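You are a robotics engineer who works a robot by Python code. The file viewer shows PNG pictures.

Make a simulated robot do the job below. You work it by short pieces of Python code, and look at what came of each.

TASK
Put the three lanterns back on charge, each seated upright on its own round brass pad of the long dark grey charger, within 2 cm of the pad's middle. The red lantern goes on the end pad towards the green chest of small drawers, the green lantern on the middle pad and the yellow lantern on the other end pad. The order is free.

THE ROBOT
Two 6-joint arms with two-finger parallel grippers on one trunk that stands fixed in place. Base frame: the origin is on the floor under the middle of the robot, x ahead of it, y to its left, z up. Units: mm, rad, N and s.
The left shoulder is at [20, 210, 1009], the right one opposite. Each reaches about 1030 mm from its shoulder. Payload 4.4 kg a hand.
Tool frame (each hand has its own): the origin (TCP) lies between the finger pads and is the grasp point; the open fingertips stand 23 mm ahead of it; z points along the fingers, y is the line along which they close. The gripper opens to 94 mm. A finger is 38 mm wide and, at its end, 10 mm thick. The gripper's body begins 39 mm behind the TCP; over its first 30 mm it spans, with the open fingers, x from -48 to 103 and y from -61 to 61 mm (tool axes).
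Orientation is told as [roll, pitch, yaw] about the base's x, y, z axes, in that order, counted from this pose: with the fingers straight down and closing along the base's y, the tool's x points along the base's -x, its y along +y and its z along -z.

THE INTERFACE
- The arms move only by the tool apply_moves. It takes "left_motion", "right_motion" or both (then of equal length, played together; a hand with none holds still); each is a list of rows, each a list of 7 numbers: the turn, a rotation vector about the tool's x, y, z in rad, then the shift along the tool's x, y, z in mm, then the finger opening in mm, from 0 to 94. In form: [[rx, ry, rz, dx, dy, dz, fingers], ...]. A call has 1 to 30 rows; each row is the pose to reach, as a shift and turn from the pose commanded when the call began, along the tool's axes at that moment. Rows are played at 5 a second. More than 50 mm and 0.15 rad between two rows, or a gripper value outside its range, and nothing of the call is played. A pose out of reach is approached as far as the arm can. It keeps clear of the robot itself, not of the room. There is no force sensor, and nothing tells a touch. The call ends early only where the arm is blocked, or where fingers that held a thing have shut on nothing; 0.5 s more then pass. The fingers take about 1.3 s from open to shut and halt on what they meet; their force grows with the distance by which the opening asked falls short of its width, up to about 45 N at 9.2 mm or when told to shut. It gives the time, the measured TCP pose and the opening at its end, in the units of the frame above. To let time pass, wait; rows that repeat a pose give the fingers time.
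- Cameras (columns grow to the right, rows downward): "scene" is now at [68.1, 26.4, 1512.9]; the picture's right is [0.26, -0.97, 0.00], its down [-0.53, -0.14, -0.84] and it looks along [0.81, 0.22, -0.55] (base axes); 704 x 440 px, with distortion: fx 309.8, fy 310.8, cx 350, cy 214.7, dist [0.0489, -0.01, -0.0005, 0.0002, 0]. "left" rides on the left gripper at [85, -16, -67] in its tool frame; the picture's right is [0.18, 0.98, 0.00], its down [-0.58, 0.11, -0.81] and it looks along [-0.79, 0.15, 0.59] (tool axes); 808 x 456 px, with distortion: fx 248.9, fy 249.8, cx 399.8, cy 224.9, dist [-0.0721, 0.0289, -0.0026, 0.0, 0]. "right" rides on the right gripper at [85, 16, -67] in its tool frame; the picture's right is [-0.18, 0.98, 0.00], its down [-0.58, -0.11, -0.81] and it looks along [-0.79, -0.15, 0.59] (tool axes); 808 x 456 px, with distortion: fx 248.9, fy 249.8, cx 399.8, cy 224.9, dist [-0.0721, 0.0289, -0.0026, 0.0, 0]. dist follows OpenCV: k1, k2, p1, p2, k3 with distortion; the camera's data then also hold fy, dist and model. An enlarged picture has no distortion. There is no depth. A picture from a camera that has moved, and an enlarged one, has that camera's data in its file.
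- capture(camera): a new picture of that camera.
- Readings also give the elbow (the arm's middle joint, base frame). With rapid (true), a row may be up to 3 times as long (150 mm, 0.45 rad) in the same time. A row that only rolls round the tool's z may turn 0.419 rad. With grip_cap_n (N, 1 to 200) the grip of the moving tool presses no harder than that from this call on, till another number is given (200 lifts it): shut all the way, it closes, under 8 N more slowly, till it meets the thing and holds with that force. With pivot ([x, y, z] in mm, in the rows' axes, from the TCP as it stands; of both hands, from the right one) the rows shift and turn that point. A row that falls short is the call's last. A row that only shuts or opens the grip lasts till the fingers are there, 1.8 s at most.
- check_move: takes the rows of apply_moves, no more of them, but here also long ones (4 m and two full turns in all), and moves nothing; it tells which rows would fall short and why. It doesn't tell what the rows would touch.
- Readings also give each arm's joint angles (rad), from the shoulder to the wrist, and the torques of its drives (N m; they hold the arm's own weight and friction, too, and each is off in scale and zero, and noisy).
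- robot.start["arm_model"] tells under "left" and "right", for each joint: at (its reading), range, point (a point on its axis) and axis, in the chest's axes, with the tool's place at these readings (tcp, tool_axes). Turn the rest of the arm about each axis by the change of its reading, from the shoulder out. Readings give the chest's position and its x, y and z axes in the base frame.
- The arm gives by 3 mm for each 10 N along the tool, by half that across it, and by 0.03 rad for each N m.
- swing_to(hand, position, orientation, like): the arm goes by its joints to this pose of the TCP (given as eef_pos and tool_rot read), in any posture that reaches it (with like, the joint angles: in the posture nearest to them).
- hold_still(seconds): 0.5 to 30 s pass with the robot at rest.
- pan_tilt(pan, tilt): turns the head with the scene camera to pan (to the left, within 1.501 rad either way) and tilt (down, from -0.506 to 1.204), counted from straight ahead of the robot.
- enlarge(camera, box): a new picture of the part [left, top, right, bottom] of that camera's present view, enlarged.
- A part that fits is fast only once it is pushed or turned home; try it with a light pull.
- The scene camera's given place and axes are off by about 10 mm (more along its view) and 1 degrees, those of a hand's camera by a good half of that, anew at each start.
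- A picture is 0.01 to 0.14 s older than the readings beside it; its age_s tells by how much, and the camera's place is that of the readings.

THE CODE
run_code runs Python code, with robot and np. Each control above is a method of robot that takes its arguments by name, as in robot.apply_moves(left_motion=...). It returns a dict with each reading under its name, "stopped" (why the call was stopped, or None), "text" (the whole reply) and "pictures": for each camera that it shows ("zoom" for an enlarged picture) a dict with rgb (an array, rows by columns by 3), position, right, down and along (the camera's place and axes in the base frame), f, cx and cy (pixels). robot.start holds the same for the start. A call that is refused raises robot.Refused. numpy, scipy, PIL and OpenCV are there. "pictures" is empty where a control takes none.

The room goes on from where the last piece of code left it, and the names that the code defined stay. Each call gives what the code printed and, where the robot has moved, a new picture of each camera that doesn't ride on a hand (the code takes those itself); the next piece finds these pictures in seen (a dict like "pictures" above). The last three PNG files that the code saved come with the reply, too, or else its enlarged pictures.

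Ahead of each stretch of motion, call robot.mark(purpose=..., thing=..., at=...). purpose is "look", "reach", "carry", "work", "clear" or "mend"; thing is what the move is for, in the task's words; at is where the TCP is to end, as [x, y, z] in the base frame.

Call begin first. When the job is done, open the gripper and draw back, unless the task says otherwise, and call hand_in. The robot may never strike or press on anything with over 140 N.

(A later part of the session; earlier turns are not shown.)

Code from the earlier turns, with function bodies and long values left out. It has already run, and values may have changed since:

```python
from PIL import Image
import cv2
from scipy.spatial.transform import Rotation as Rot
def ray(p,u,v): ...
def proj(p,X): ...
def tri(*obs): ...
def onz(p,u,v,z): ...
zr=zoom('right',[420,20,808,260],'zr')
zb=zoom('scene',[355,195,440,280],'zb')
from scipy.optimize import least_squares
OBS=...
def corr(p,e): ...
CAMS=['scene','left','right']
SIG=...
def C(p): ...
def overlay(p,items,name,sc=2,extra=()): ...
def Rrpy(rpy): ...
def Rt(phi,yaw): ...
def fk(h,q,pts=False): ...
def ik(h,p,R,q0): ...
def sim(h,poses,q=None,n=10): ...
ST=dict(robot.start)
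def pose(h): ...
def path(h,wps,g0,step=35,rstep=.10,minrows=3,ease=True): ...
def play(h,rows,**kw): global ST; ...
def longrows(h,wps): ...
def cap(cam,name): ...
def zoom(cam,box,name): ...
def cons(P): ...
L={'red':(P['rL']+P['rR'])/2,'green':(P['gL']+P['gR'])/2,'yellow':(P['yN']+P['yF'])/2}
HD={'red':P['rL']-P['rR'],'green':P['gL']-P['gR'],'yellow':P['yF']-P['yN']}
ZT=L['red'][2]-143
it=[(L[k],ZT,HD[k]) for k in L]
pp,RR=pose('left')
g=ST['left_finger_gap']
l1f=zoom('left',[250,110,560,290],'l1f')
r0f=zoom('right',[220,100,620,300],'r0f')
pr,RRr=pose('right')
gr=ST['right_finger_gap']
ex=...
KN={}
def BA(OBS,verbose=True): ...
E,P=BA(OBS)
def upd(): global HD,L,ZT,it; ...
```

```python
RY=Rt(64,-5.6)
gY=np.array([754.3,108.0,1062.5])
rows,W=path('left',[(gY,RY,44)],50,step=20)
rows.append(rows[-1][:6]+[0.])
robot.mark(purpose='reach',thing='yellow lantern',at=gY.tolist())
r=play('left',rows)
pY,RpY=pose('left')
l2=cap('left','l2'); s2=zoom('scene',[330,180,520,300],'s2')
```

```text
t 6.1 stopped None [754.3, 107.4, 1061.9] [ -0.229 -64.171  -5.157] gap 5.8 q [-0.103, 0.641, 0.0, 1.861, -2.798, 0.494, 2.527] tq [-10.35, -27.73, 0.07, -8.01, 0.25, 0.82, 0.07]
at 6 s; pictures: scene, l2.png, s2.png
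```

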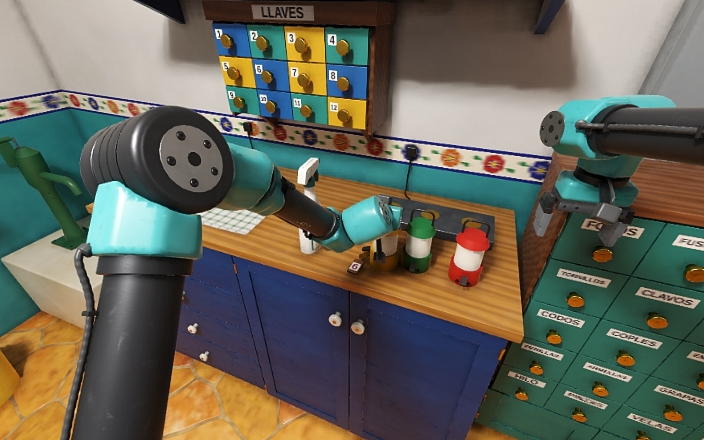

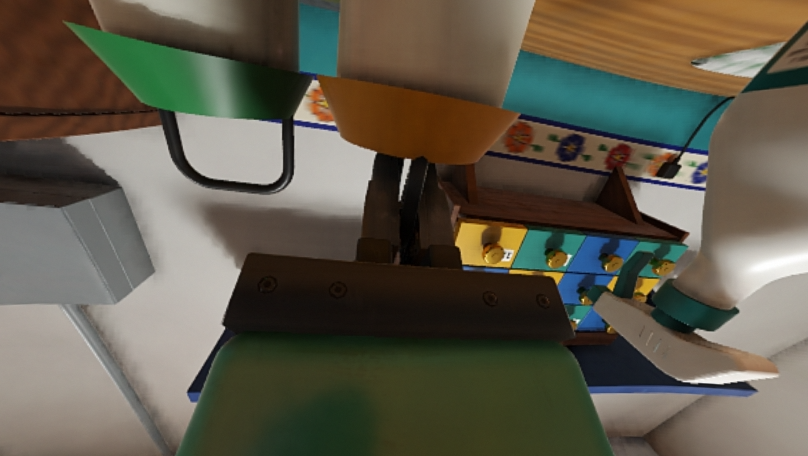

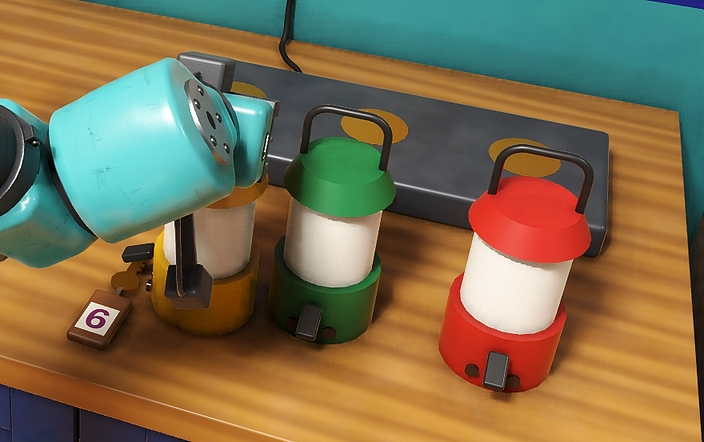

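```python
offY=RpY.T@(np.r_[L['yellow'][:2],ZT]-pY)
RY2=Rt(64.2,2)
tY=P['padY']-RY2@offY; print(tY)
wps=[(pY+[1,3,28],Rt(64.2,-5),0),(pY+[22,10,60],Rt(64.2,-3),0),([850,123,1133],Rt(64.2,2),0),([950,124,1128],RY2,0),(tY+[0,0,14],RY2,0)]
rows,W=path('left',wps,0,step=24)
print(len(rows),robot.check_move(left_motion=rows)['text'])
robot.mark(purpose='carry',thing='yellow lantern',at=tY.tolist())
r=play('left',rows)
l3=cap('left','l3'); s3=zoom('scene',[340,150,470,250],'s3')
p,R=pose('left'); b=p+R@offY; print(b)
overlay(s3,[(b,b[2],R[:,2]*[1,1,0])],'o1')
```

```text
[ 998.242  123.404 1102.166]
16 every row is in reach
t 7.9 stopped stopped in row 7 (left hand): the held thing left the tool; the commanded pose is now the measured one [820.0, 122.1, 1133.2] [ -0.401 -64.171   0.745] gap 0.0 q [-0.157, 0.67, 0.0, 1.639, -2.335, 0.421, 2.136] tq [-10.99, -29.76, -0.14, -9.32, -0.15, 0.48, 0.12]
[825.828 122.5   957.545]
at 8 s; pictures: scene, l3.png, s3.png, o1.png
```

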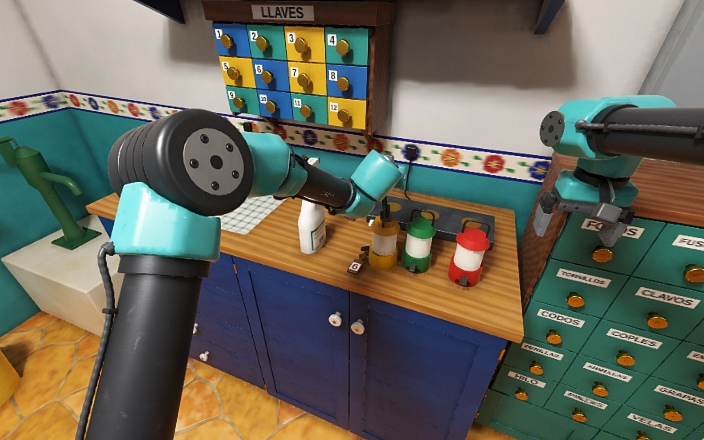

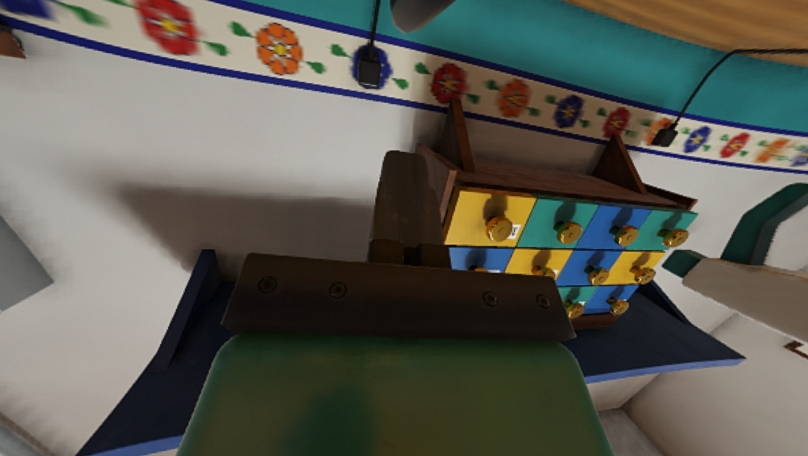

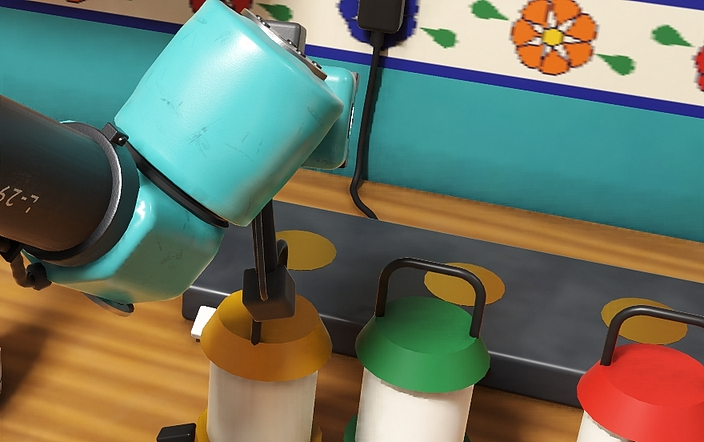

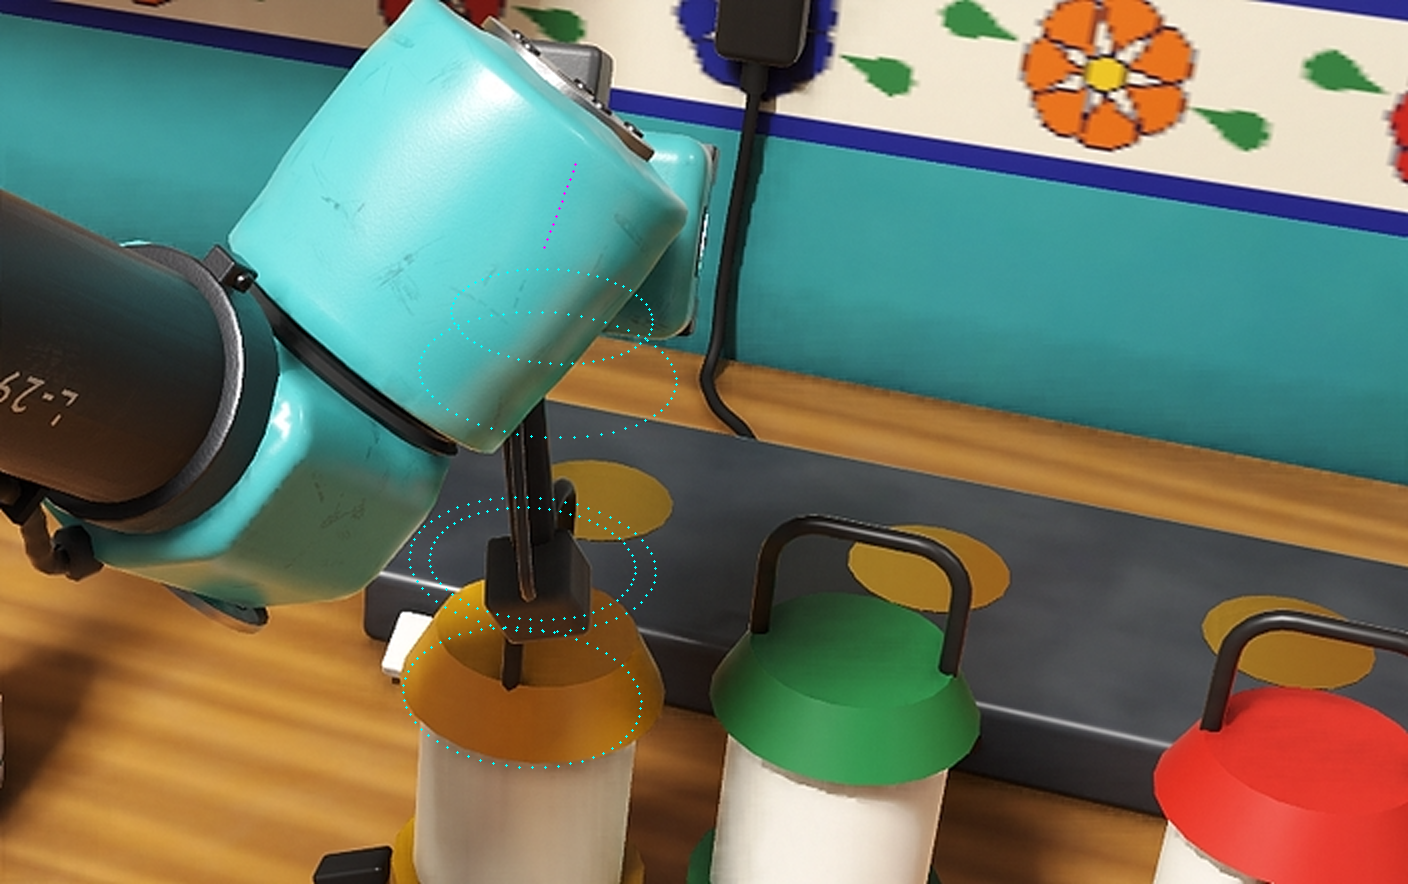

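```python
print(r['text'])
zb2=zoom('scene',[355,195,440,280],'zb2')
zr3=zoom('right',[560,0,808,230],'zr3')
overlay(zb2,it,'o1')
Image.fromarray(cv2.resize(np.ascontiguousarray(l2['rgb'][130:290,330:490]),None,fx=6,fy=6,interpolation=cv2.INTER_CUBIC)).point(lambda v:min(255,int(255*(v/255)**.6))).save('l2c.png')
```

```text
t: 7.9
left_eef_pos: [820.0, 122.1, 1133.2]
left_tool_rot: [-0.007, -1.12, 0.013]
left_finger_gap: 0.0
left_joint angles: [-0.157, 0.67, 0.0, 1.639, -2.335, 0.421, 2.136]
left_joint torques: [-10.99, -29.76, -0.14, -9.32, -0.15, 0.48, 0.12]
left_elbow: [340.2, 277.5, 1346.2]
right_eef_pos: [638.3, -242.3, 1169.2]
right_tool_rot: [-0.001, -0.002, 0.001]
right_finger_gap: 94.0
right_joint angles: [-0.243, 0.471, 0.0, 1.456, -0.353, 1.316, 0.349]
right_joint torques: [-10.35, -27.29, 2.61, -10.0, -1.49, -0.16, -0.02]
right_elbow: [260.8, -290.2, 1403.0]
left joints allow a turn about the tool's z of: [5.061, -0.873]
chest position: [0.8, 0.4, 1009.1]
chest axes: [[1.0, 0.0, 0.0], [0.0, 1.0, 0.0], [0.0, 0.0, 1.0]]
head pan, tilt: [0.264, 0.581]
stopped in row 7 (left hand): the held thing left the tool; the commanded pose is now the measured one
at 8 s; pictures: zr3.png, o1.png, l2c.png
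```

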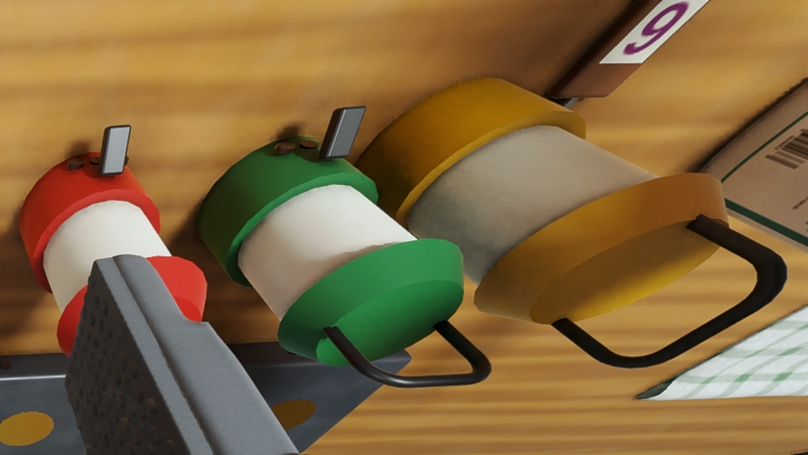

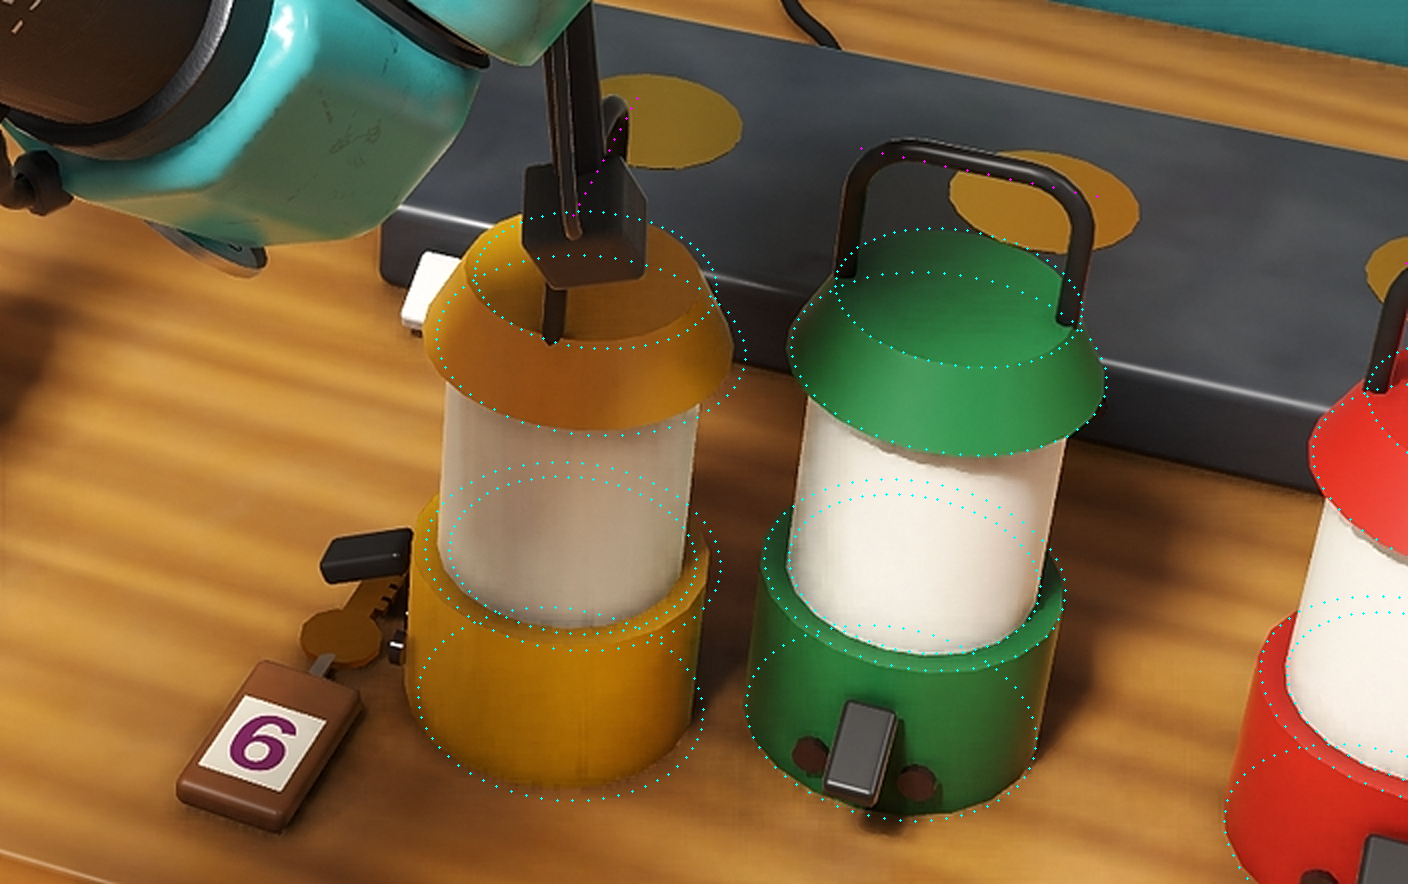

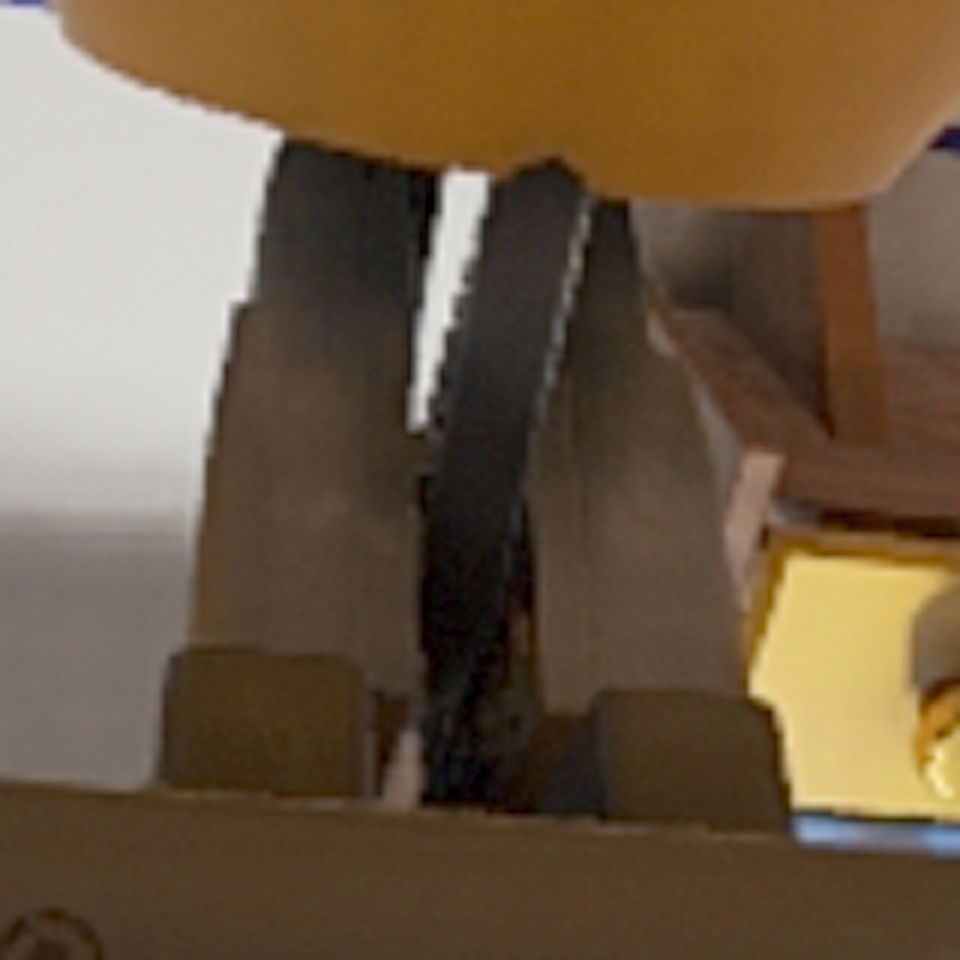

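```python
print(np.array(rows)[:8]); print(W[:8])
zc_=1029.2
print('near',tri((C(zb2),275,169),(C(zr3),698,222)), onz(C(zb2),275,169,zc_), onz(C(zb),281,169,zc_),P['yN'])
print('far',onz(C(zr3),562,321,zc_),onz(C(zr),680,272,zc_),P['yF'])
a=np.hstack([zb['rgb'][30:430,80:400],zb2['rgb'][30:430,80:400]])
Image.fromarray(cv2.resize(a,None,fx=2,fy=2,interpolation=cv2.INTER_CUBIC)).save('cmp.png')
```

```text
[[  -0.001   -0.      -0.      -8.039    0.723   -3.852    0.   ]
 [  -0.004   -0.      -0.001  -19.279    2.089   -8.906    0.   ]
 [  -0.011   -0.001   -0.003  -33.644    4.561  -13.531    0.   ]
 [  -0.027   -0.001   -0.011  -53.755    9.264  -11.872    0.   ]
 [  -0.047   -0.001   -0.021  -68.009   13.463   -2.494    0.   ]
 [  -0.077   -0.001   -0.035  -81.283   17.586   13.947    0.   ]
 [  -0.106   -0.001   -0.049  -94.986   21.632   35.028    0.   ]
 [  -0.116   -0.001   -0.054 -106.62    24.794   57.002    0.   ]]
[[ 754.404  108.132 1070.813]
 [ 754.88   109.481 1083.129]
 [ 757.2    111.772 1098.071]
 [ 767.853  115.526 1115.442]
 [ 782.834  118.353 1124.178]
 [ 803.712  120.542 1128.956]
 [ 828.926  122.245 1132.099]
 [ 853.961  123.072 1132.99 ]]
near (array([ 734.416,  114.015, 1027.55 ]), [0.7, 0.7]) [ 730.978  113.459 1029.2  ] [ 731.879  110.637 1029.2  ] [ 730.56   110.616 1029.012]
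far [ 789.063  107.654 1029.2  ] [ 789.648  104.134 1029.2  ] [ 789.758  104.27  1029.423]
at 8 s; pictures: cmp.png
```

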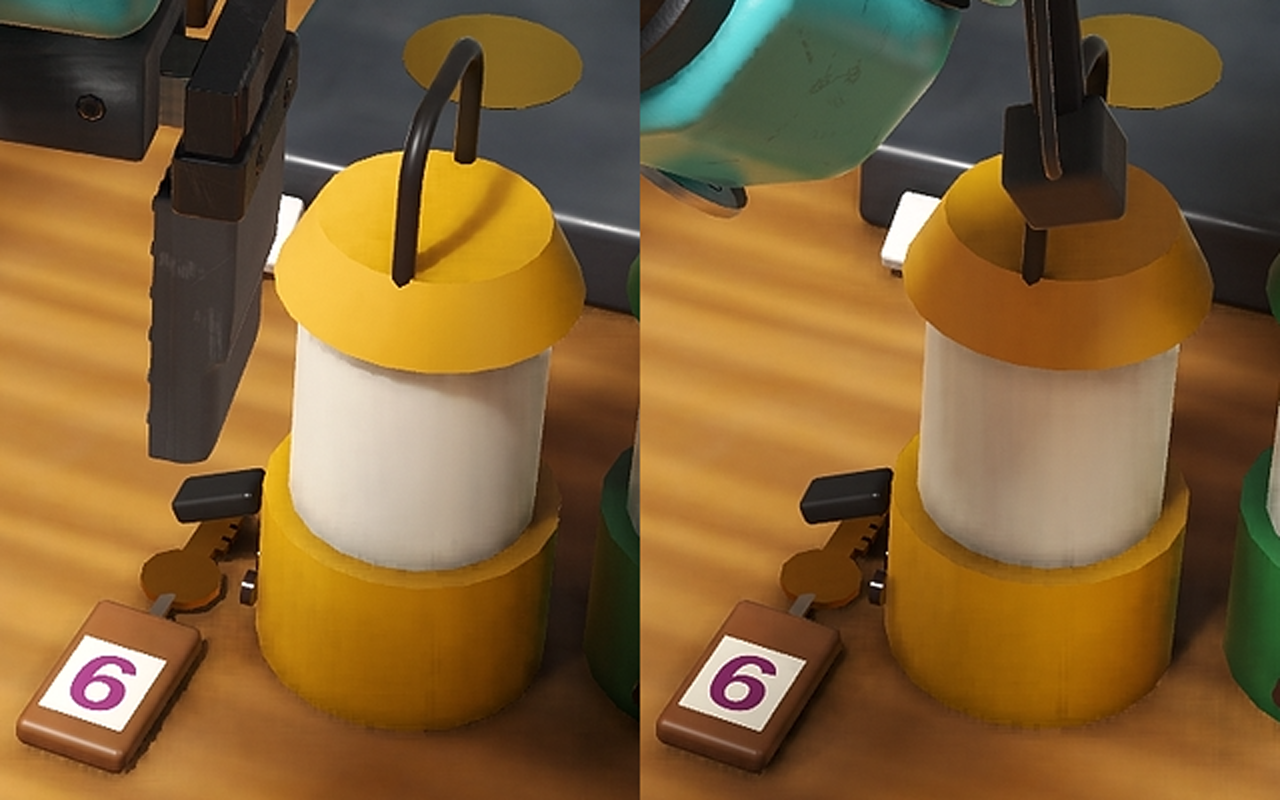

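```python
L['yellow']=np.array([759.6,110.6,1029.2]); it=[(L[k],ZT,HD[k]) for k in L]
gY=np.array([750.5,111.6,1060.5])
RY=Rt(64,-5.8)
wps=[([775,115,1128],Rt(64,-3),40),([750,112,1100],Rt(64,-5.5),40),(gY,RY,40)]
rows,W=path('left',wps,40,step=20); print(W)
rows.append(rows[-1][:6]+[0.])
robot.mark(purpose='mend',thing='yellow lantern',at=gY.tolist())
r=play('left',rows)
pY,RpY=pose('left')
l4=zoom('left',[290,40,550,290],'l4'); s4=zoom('scene',[355,195,440,280],'s4'); r4=zoom('right',[640,20,808,260],'r4')
```

```text
[[ 810.077  120.428 1132.973]
 [ 795.061  117.971 1131.716]
 [ 778.559  115.484 1128.861]
 [ 761.424  113.388 1119.668]
 [ 750.118  112.045 1101.683]
 [ 750.035  111.751 1085.104]
 [ 750.234  111.623 1070.241]
 [ 750.5    111.6   1060.5  ]]
t 10.8 stopped None [752.9, 113.1, 1060.2] [ -0.573 -64.286  -5.558] gap 5.6 q [-0.091, 0.635, 0.0, 1.868, -2.833, 0.49, 2.552] tq [-10.03, -27.5, 0.0, -8.02, 0.18, 0.74, 0.1]
at 11 s; pictures: scene, l4.png, s4.png, r4.png
```

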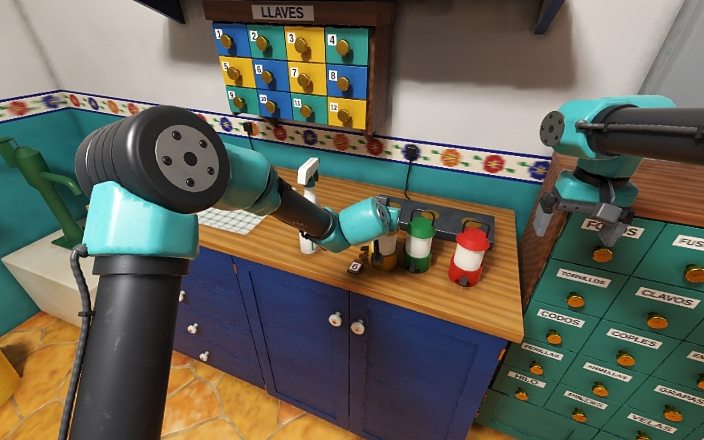

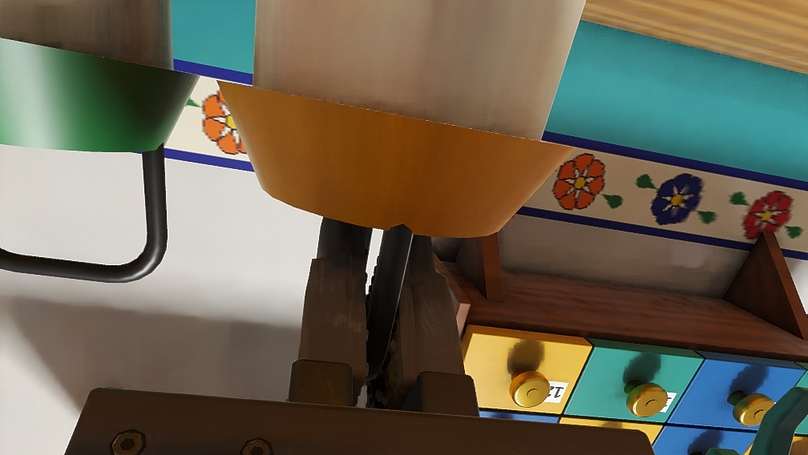

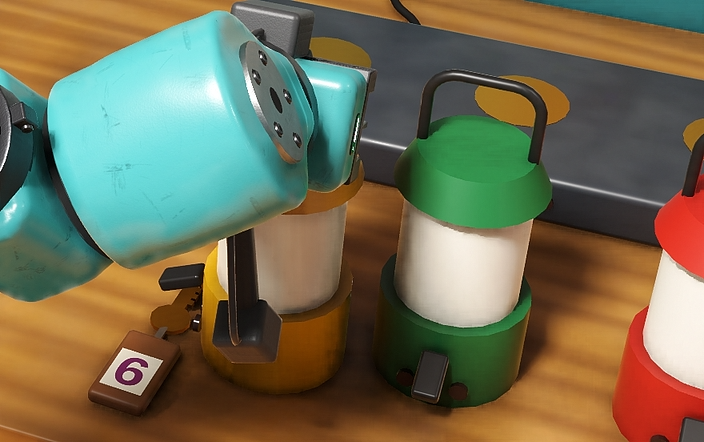

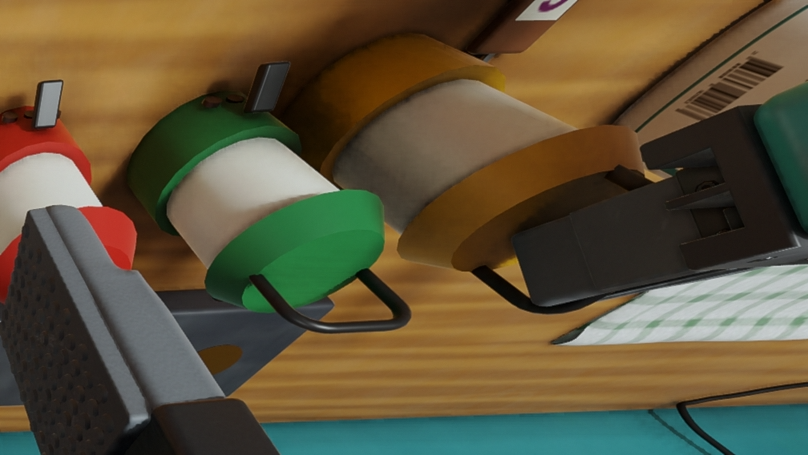

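```python
L['yellow']=np.array([759.8,pY[1]-0.7,1029.2])
offY=RpY.T@(np.r_[L['yellow'][:2],ZT]-pY)
RY2=Rot.from_euler('z',7.5,degrees=True).as_matrix()@RpY
tY=P['padY']-RY2@offY; print(tY)
rows,W=path('left',[(pY+[0,0,15],RpY,0)],0,minrows=3)
robot.mark(purpose='carry',thing='yellow lantern',at=tY.tolist())
r=play('left',rows)
l5=zoom('left',[290,40,550,290],'l5'); s5=zoom('scene',[355,195,440,280],'s5'); r5=zoom('right',[640,20,808,260],'r5')
```

```text
[ 997.192  124.3   1100.47 ]
t 11.9 stopped None [752.4, 112.3, 1075.0] [ -0.458 -64.114  -5.443] gap 5.6 q [-0.101, 0.616, 0.0, 1.861, -2.796, 0.468, 2.522] tq [-11.43, -29.74, -0.69, -9.78, 0.19, 1.06, 0.09]
at 12 s; pictures: scene, l5.png, s5.png, r5.png
```

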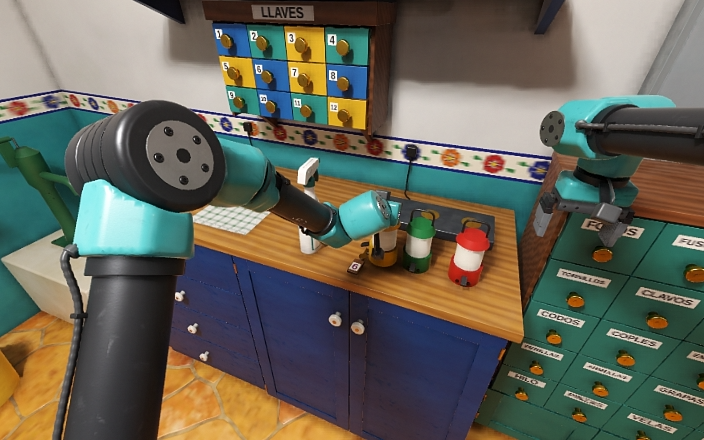

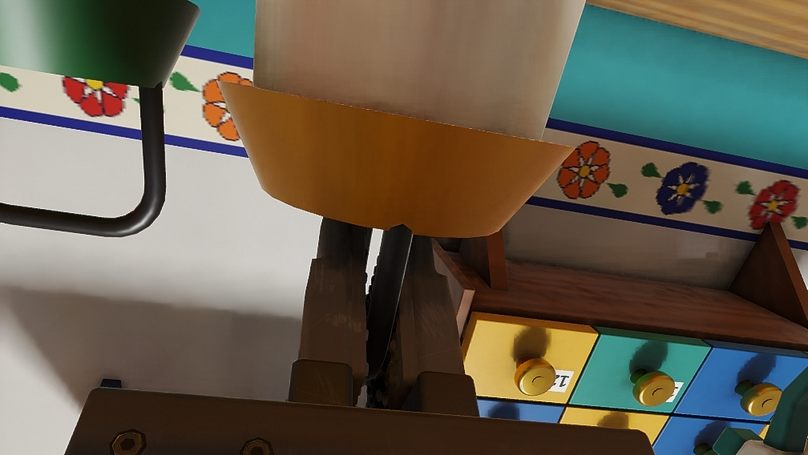

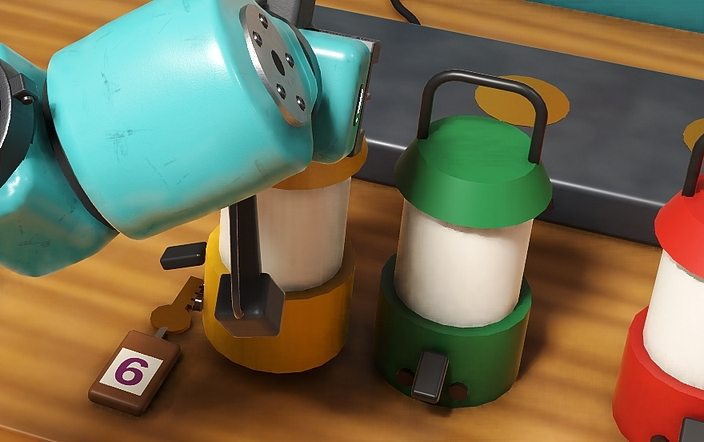

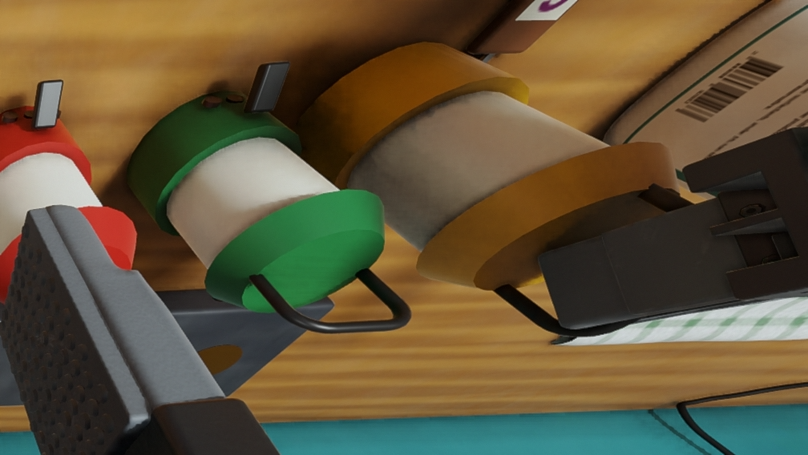

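```python
def Rz(a,R): return Rot.from_euler('z',a,degrees=True).as_matrix()@R
wps=[([785,119,1102],Rz(3,RpY),0),([850,123,1121],RY2,0),([950,124,1120],RY2,0),(tY+[0,0,12],RY2,0)]
rows,W=path('left',wps,0,step=22)
print(len(rows),robot.check_move(left_motion=rows)['text'])
r=play('left',rows)
l6=zoom('left',[290,40,550,290],'l6'); s6=zoom('scene',[340,150,470,250],'s6'); r6=zoom('right',[540,150,760,300],'r6')
p,R=pose('left'); b=p+R@offY; print(b)
overlay(s6,[(b,b[2],R[:,2]*[1,1,0])],'o1');overlay(r6,[(b,b[2],R[:,2]*[1,1,0])],'o2'); Image.fromarray(l6['rgb']).save('l6.png')
```

```text
16 every row is in reach
t 15.7 stopped None [998.6, 124.0, 1113.5] [  0.229 -64.343   1.203] gap 5.6 q [-0.204, 1.162, 0.0, 0.716, -1.232, 0.38, 0.986] tq [-15.79, -41.66, -0.23, -12.18, -1.47, -0.97, 0.03]
[1005.677  125.265  939.556]
at 16 s; pictures: scene, o1.png, o2.png, l6.png
```

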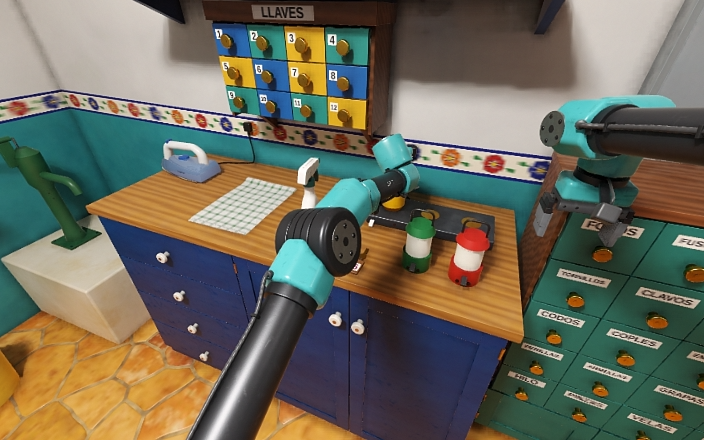

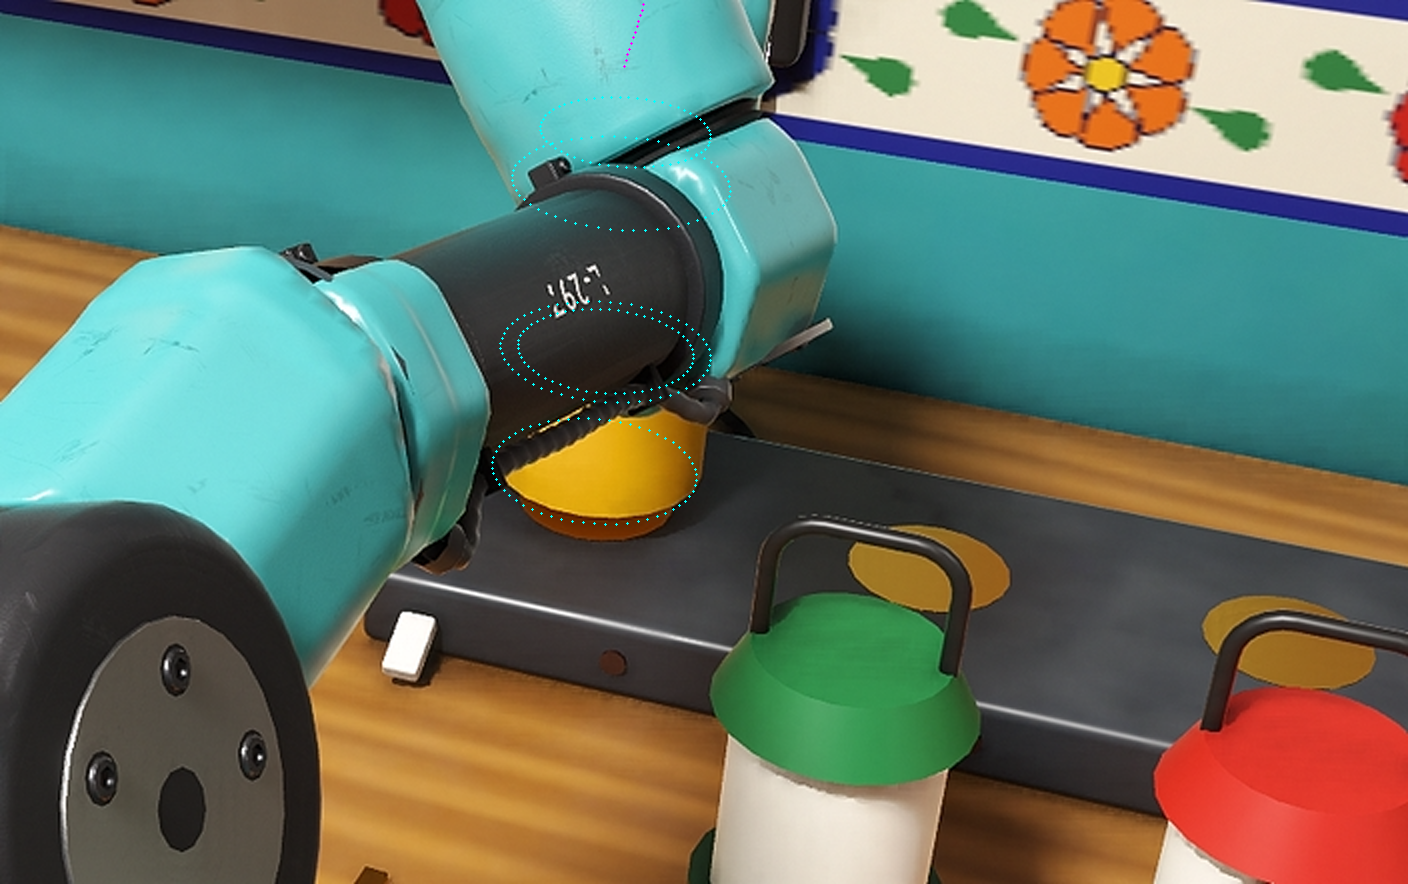

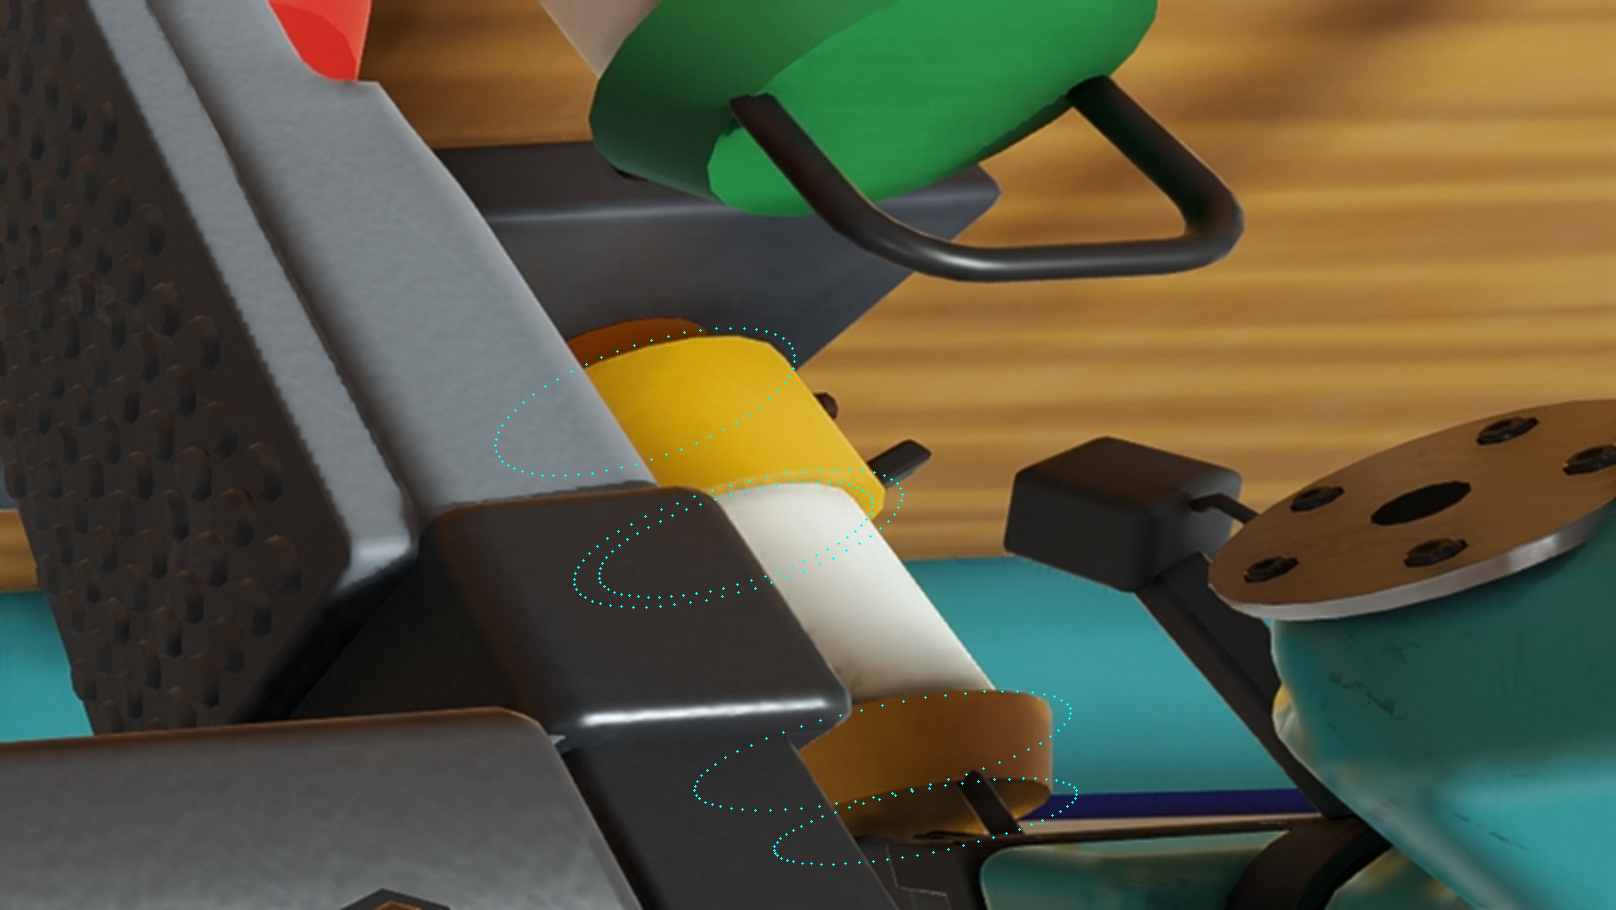

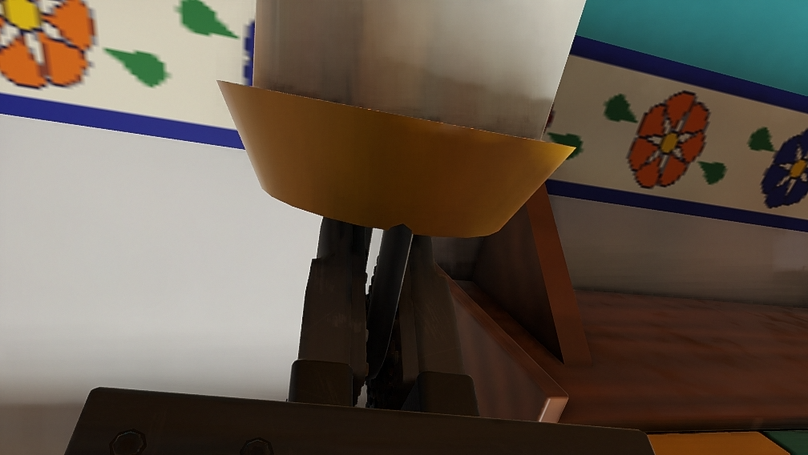

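```python
tY2=np.array([994.5,124.6,1099.3])
rows,W=path('left',[(tY2,Rz(7,RpY),0)],0,minrows=4)
robot.mark(purpose='carry',thing='yellow lantern',at=tY2.tolist())
r=play('left',rows)
l7=zoom('left',[290,40,550,290],'l7'); s7=zoom('scene',[365,180,435,230],'s7'); r7=zoom('right',[590,180,690,250],'r7')
```

```text
t 16.9 stopped None [991.7, 124.8, 1099.9] [ -0.917 -64.343   1.833] gap 5.6 q [-0.183, 1.129, 0.0, 0.824, -1.414, 0.332, 1.176] tq [-15.73, -41.57, -0.49, -12.32, -1.23, -0.82, 0.11]
at 17 s; pictures: scene, l7.png, s7.png, r7.png
```

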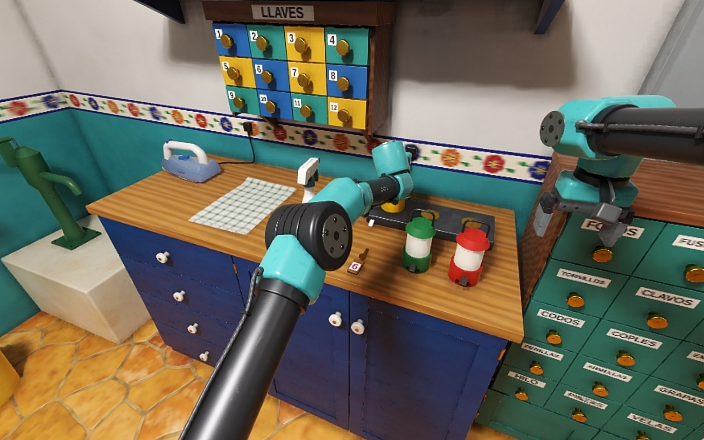

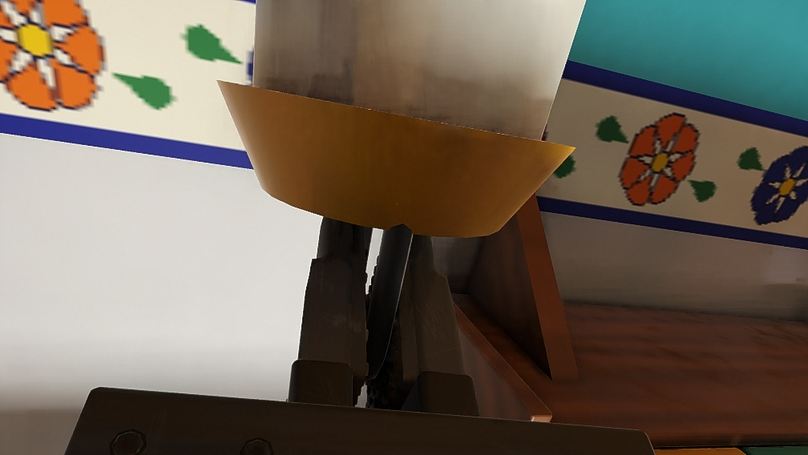

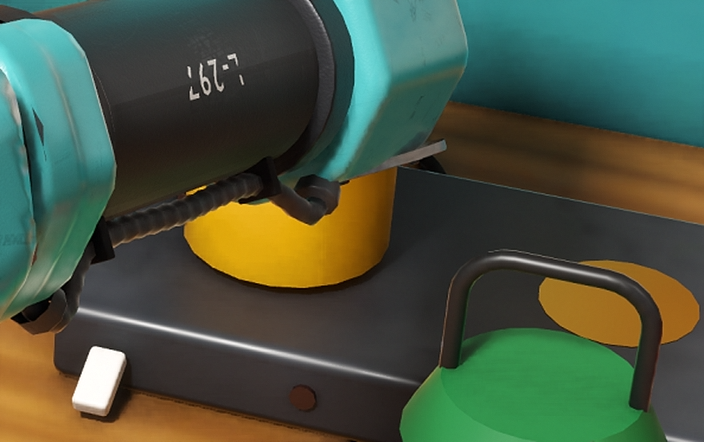

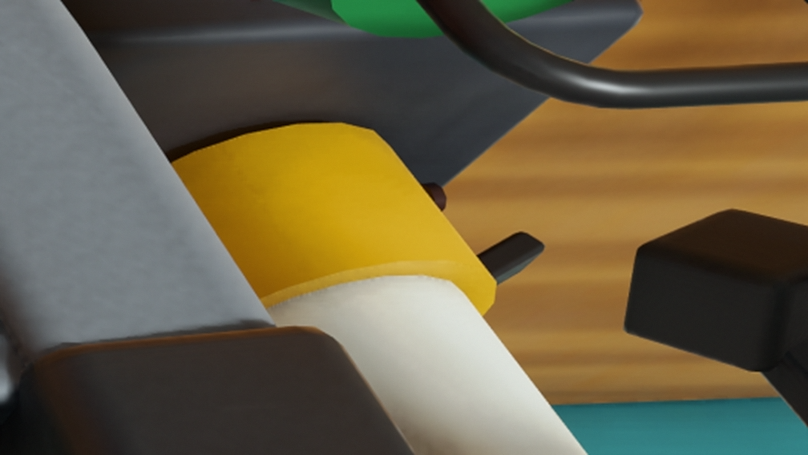

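```python
p,R=pose('left')
rows,W=path('left',[(p+[0,0,-1.5],R,0)],0,minrows=1); rows.append(rows[-1][:6]+[45.])
r=play('left',rows)
s8=zoom('scene',[365,180,435,230],'s8')
p,R=pose('left')
park=np.array([570,290,1215.])
wps=[(p-R[:,2]*65,Rz(0,R),45),([820,135,1190],Rt(46,2),45),([680,195,1215],Rt(28,0),45),(park,Rt(20,0),45)]
rows,W=path('left',wps,45,step=38)
q=np.array(ST['left_joint angles']); sim('left',[w[:2] for w in wps],q)
t=robot.check_move(left_motion=rows)['text']; print(len(rows),t)
if r['stopped'] is None and 'every row' in t:
    robot.mark(purpose='clear',thing='yellow lantern',at=park.tolist())
    r=play('left',rows)
s9=zoom('scene',[350,160,520,295],'s9'); l9=cap('left','l9')
overlay(s9,[(P['padY'],P['padY'][2],np.array([1,0,0.]))]+it[:2],'o1')
```

```text
t 17.9 stopped None [993.5, 124.2, 1097.9] [ -1.031 -63.999   2.005] gap 44.8 q [-0.187, 1.133, 0.0, 0.815, -1.375, 0.339, 1.141] tq [-14.48, -38.01, -0.55, -11.02, -0.99, -0.63, 0.08]
left [ 935.083  123.325 1126.39 ] [-0.17   0.921  0.     1.192 -1.861  0.332  1.648] err 0.0 min|q6| 0.32 elbow [ 411.  232. 1267.]
left [ 820.  135. 1190.] [-0.312  0.664  0.     1.396 -1.027  0.581  0.944] err 0.0 min|q6| 0.35 elbow [ 325.  235. 1365.]
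left [ 680.  195. 1215.] [-0.332  0.399  0.     1.602 -0.624  0.85   0.594] err 0.0 min|q6| 0.6 elbow [ 227.  285. 1423.]
left [ 570.  290. 1215.] [-0.232  0.167  0.     1.809 -0.505  0.945  0.424] err 0.0 min|q6| 0.86 elbow [ 135.  340. 1445.]
17 every row is in reach
t 21.8 stopped None [567.3, 290.8, 1212.7] [ -0.172 -20.054  -0.115] gap 44.8 q [-0.229, 0.164, 0.0, 1.819, -0.506, 0.935, 0.422] tq [-6.67, -15.3, -0.32, -9.93, -1.4, -0.48, 0.1]
at 22 s; pictures: scene, s9.png, l9.png, o1.png
```

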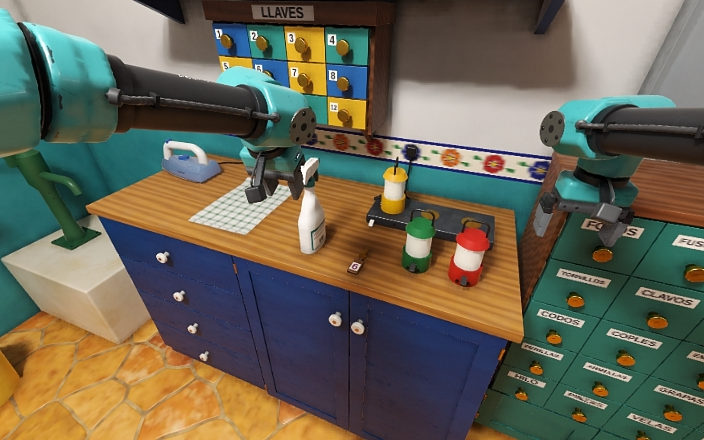

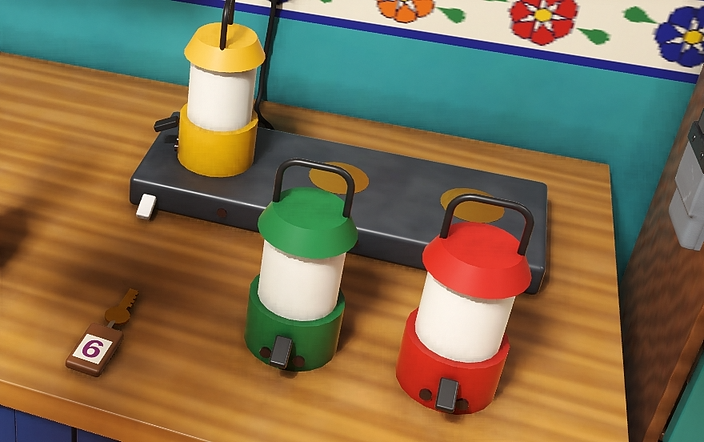

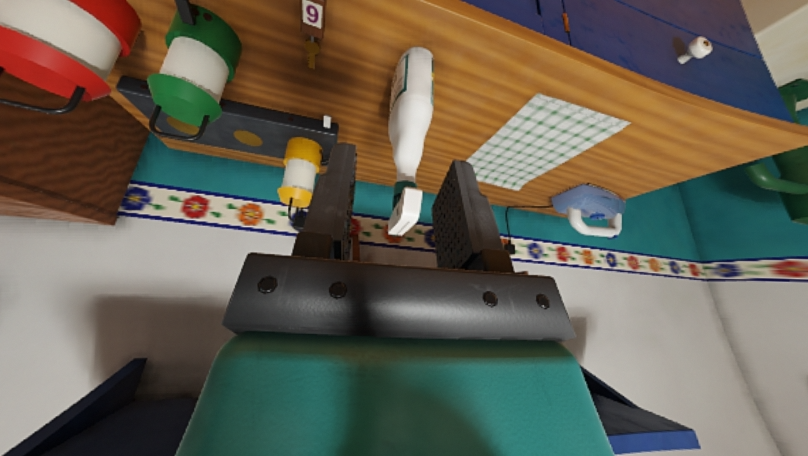

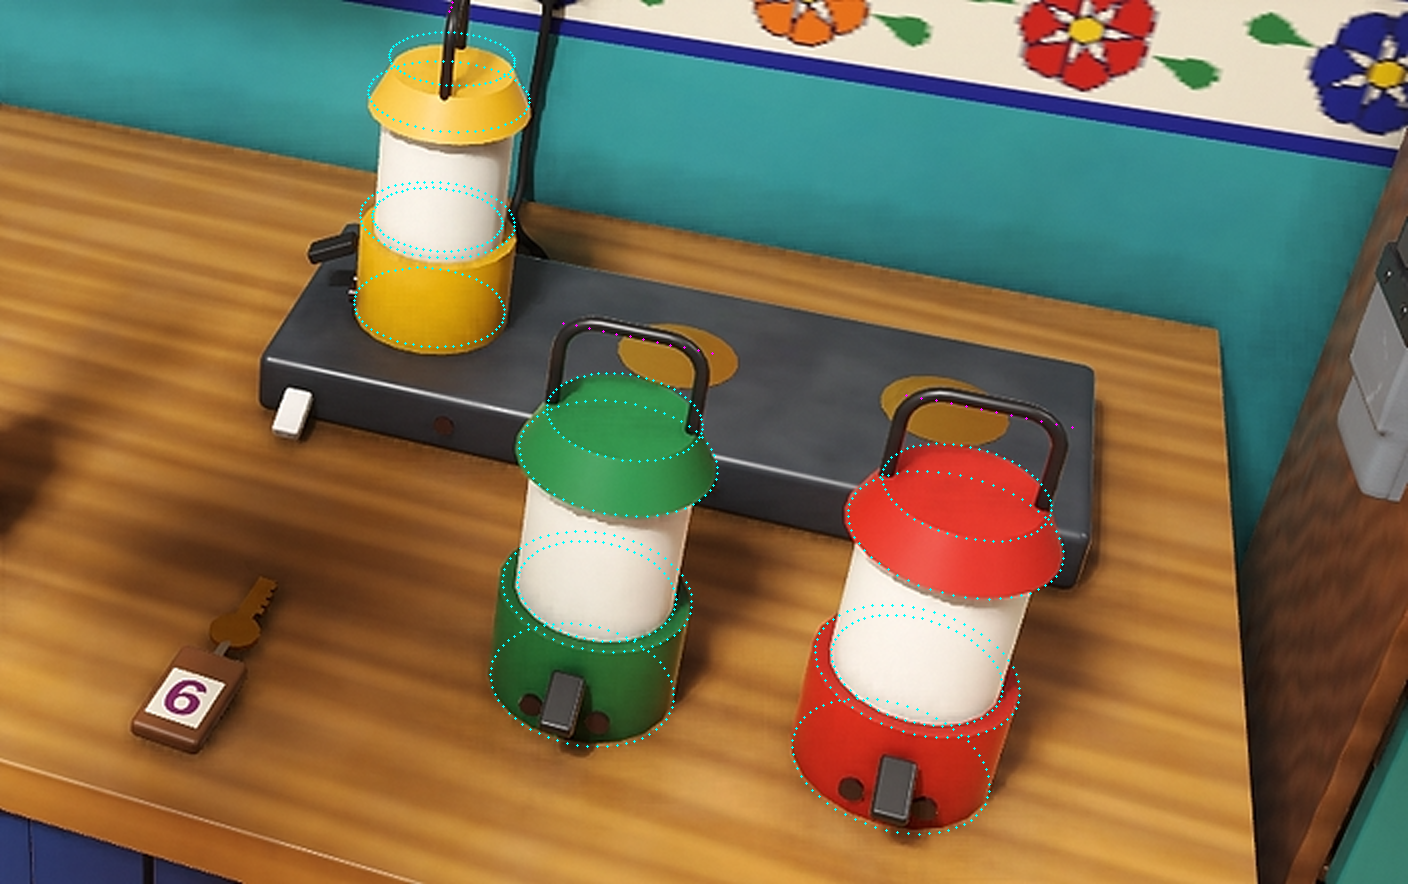

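```python
l9z=zoom('left',[110,70,350,235],'l9z'); s9z=zoom('scene',[360,152,450,232],'s9z'); r9z=zoom('right',[580,185,740,300],'r9z')
```

```text
at 22 s; pictures: l9z.png, s9z.png, r9z.png
```

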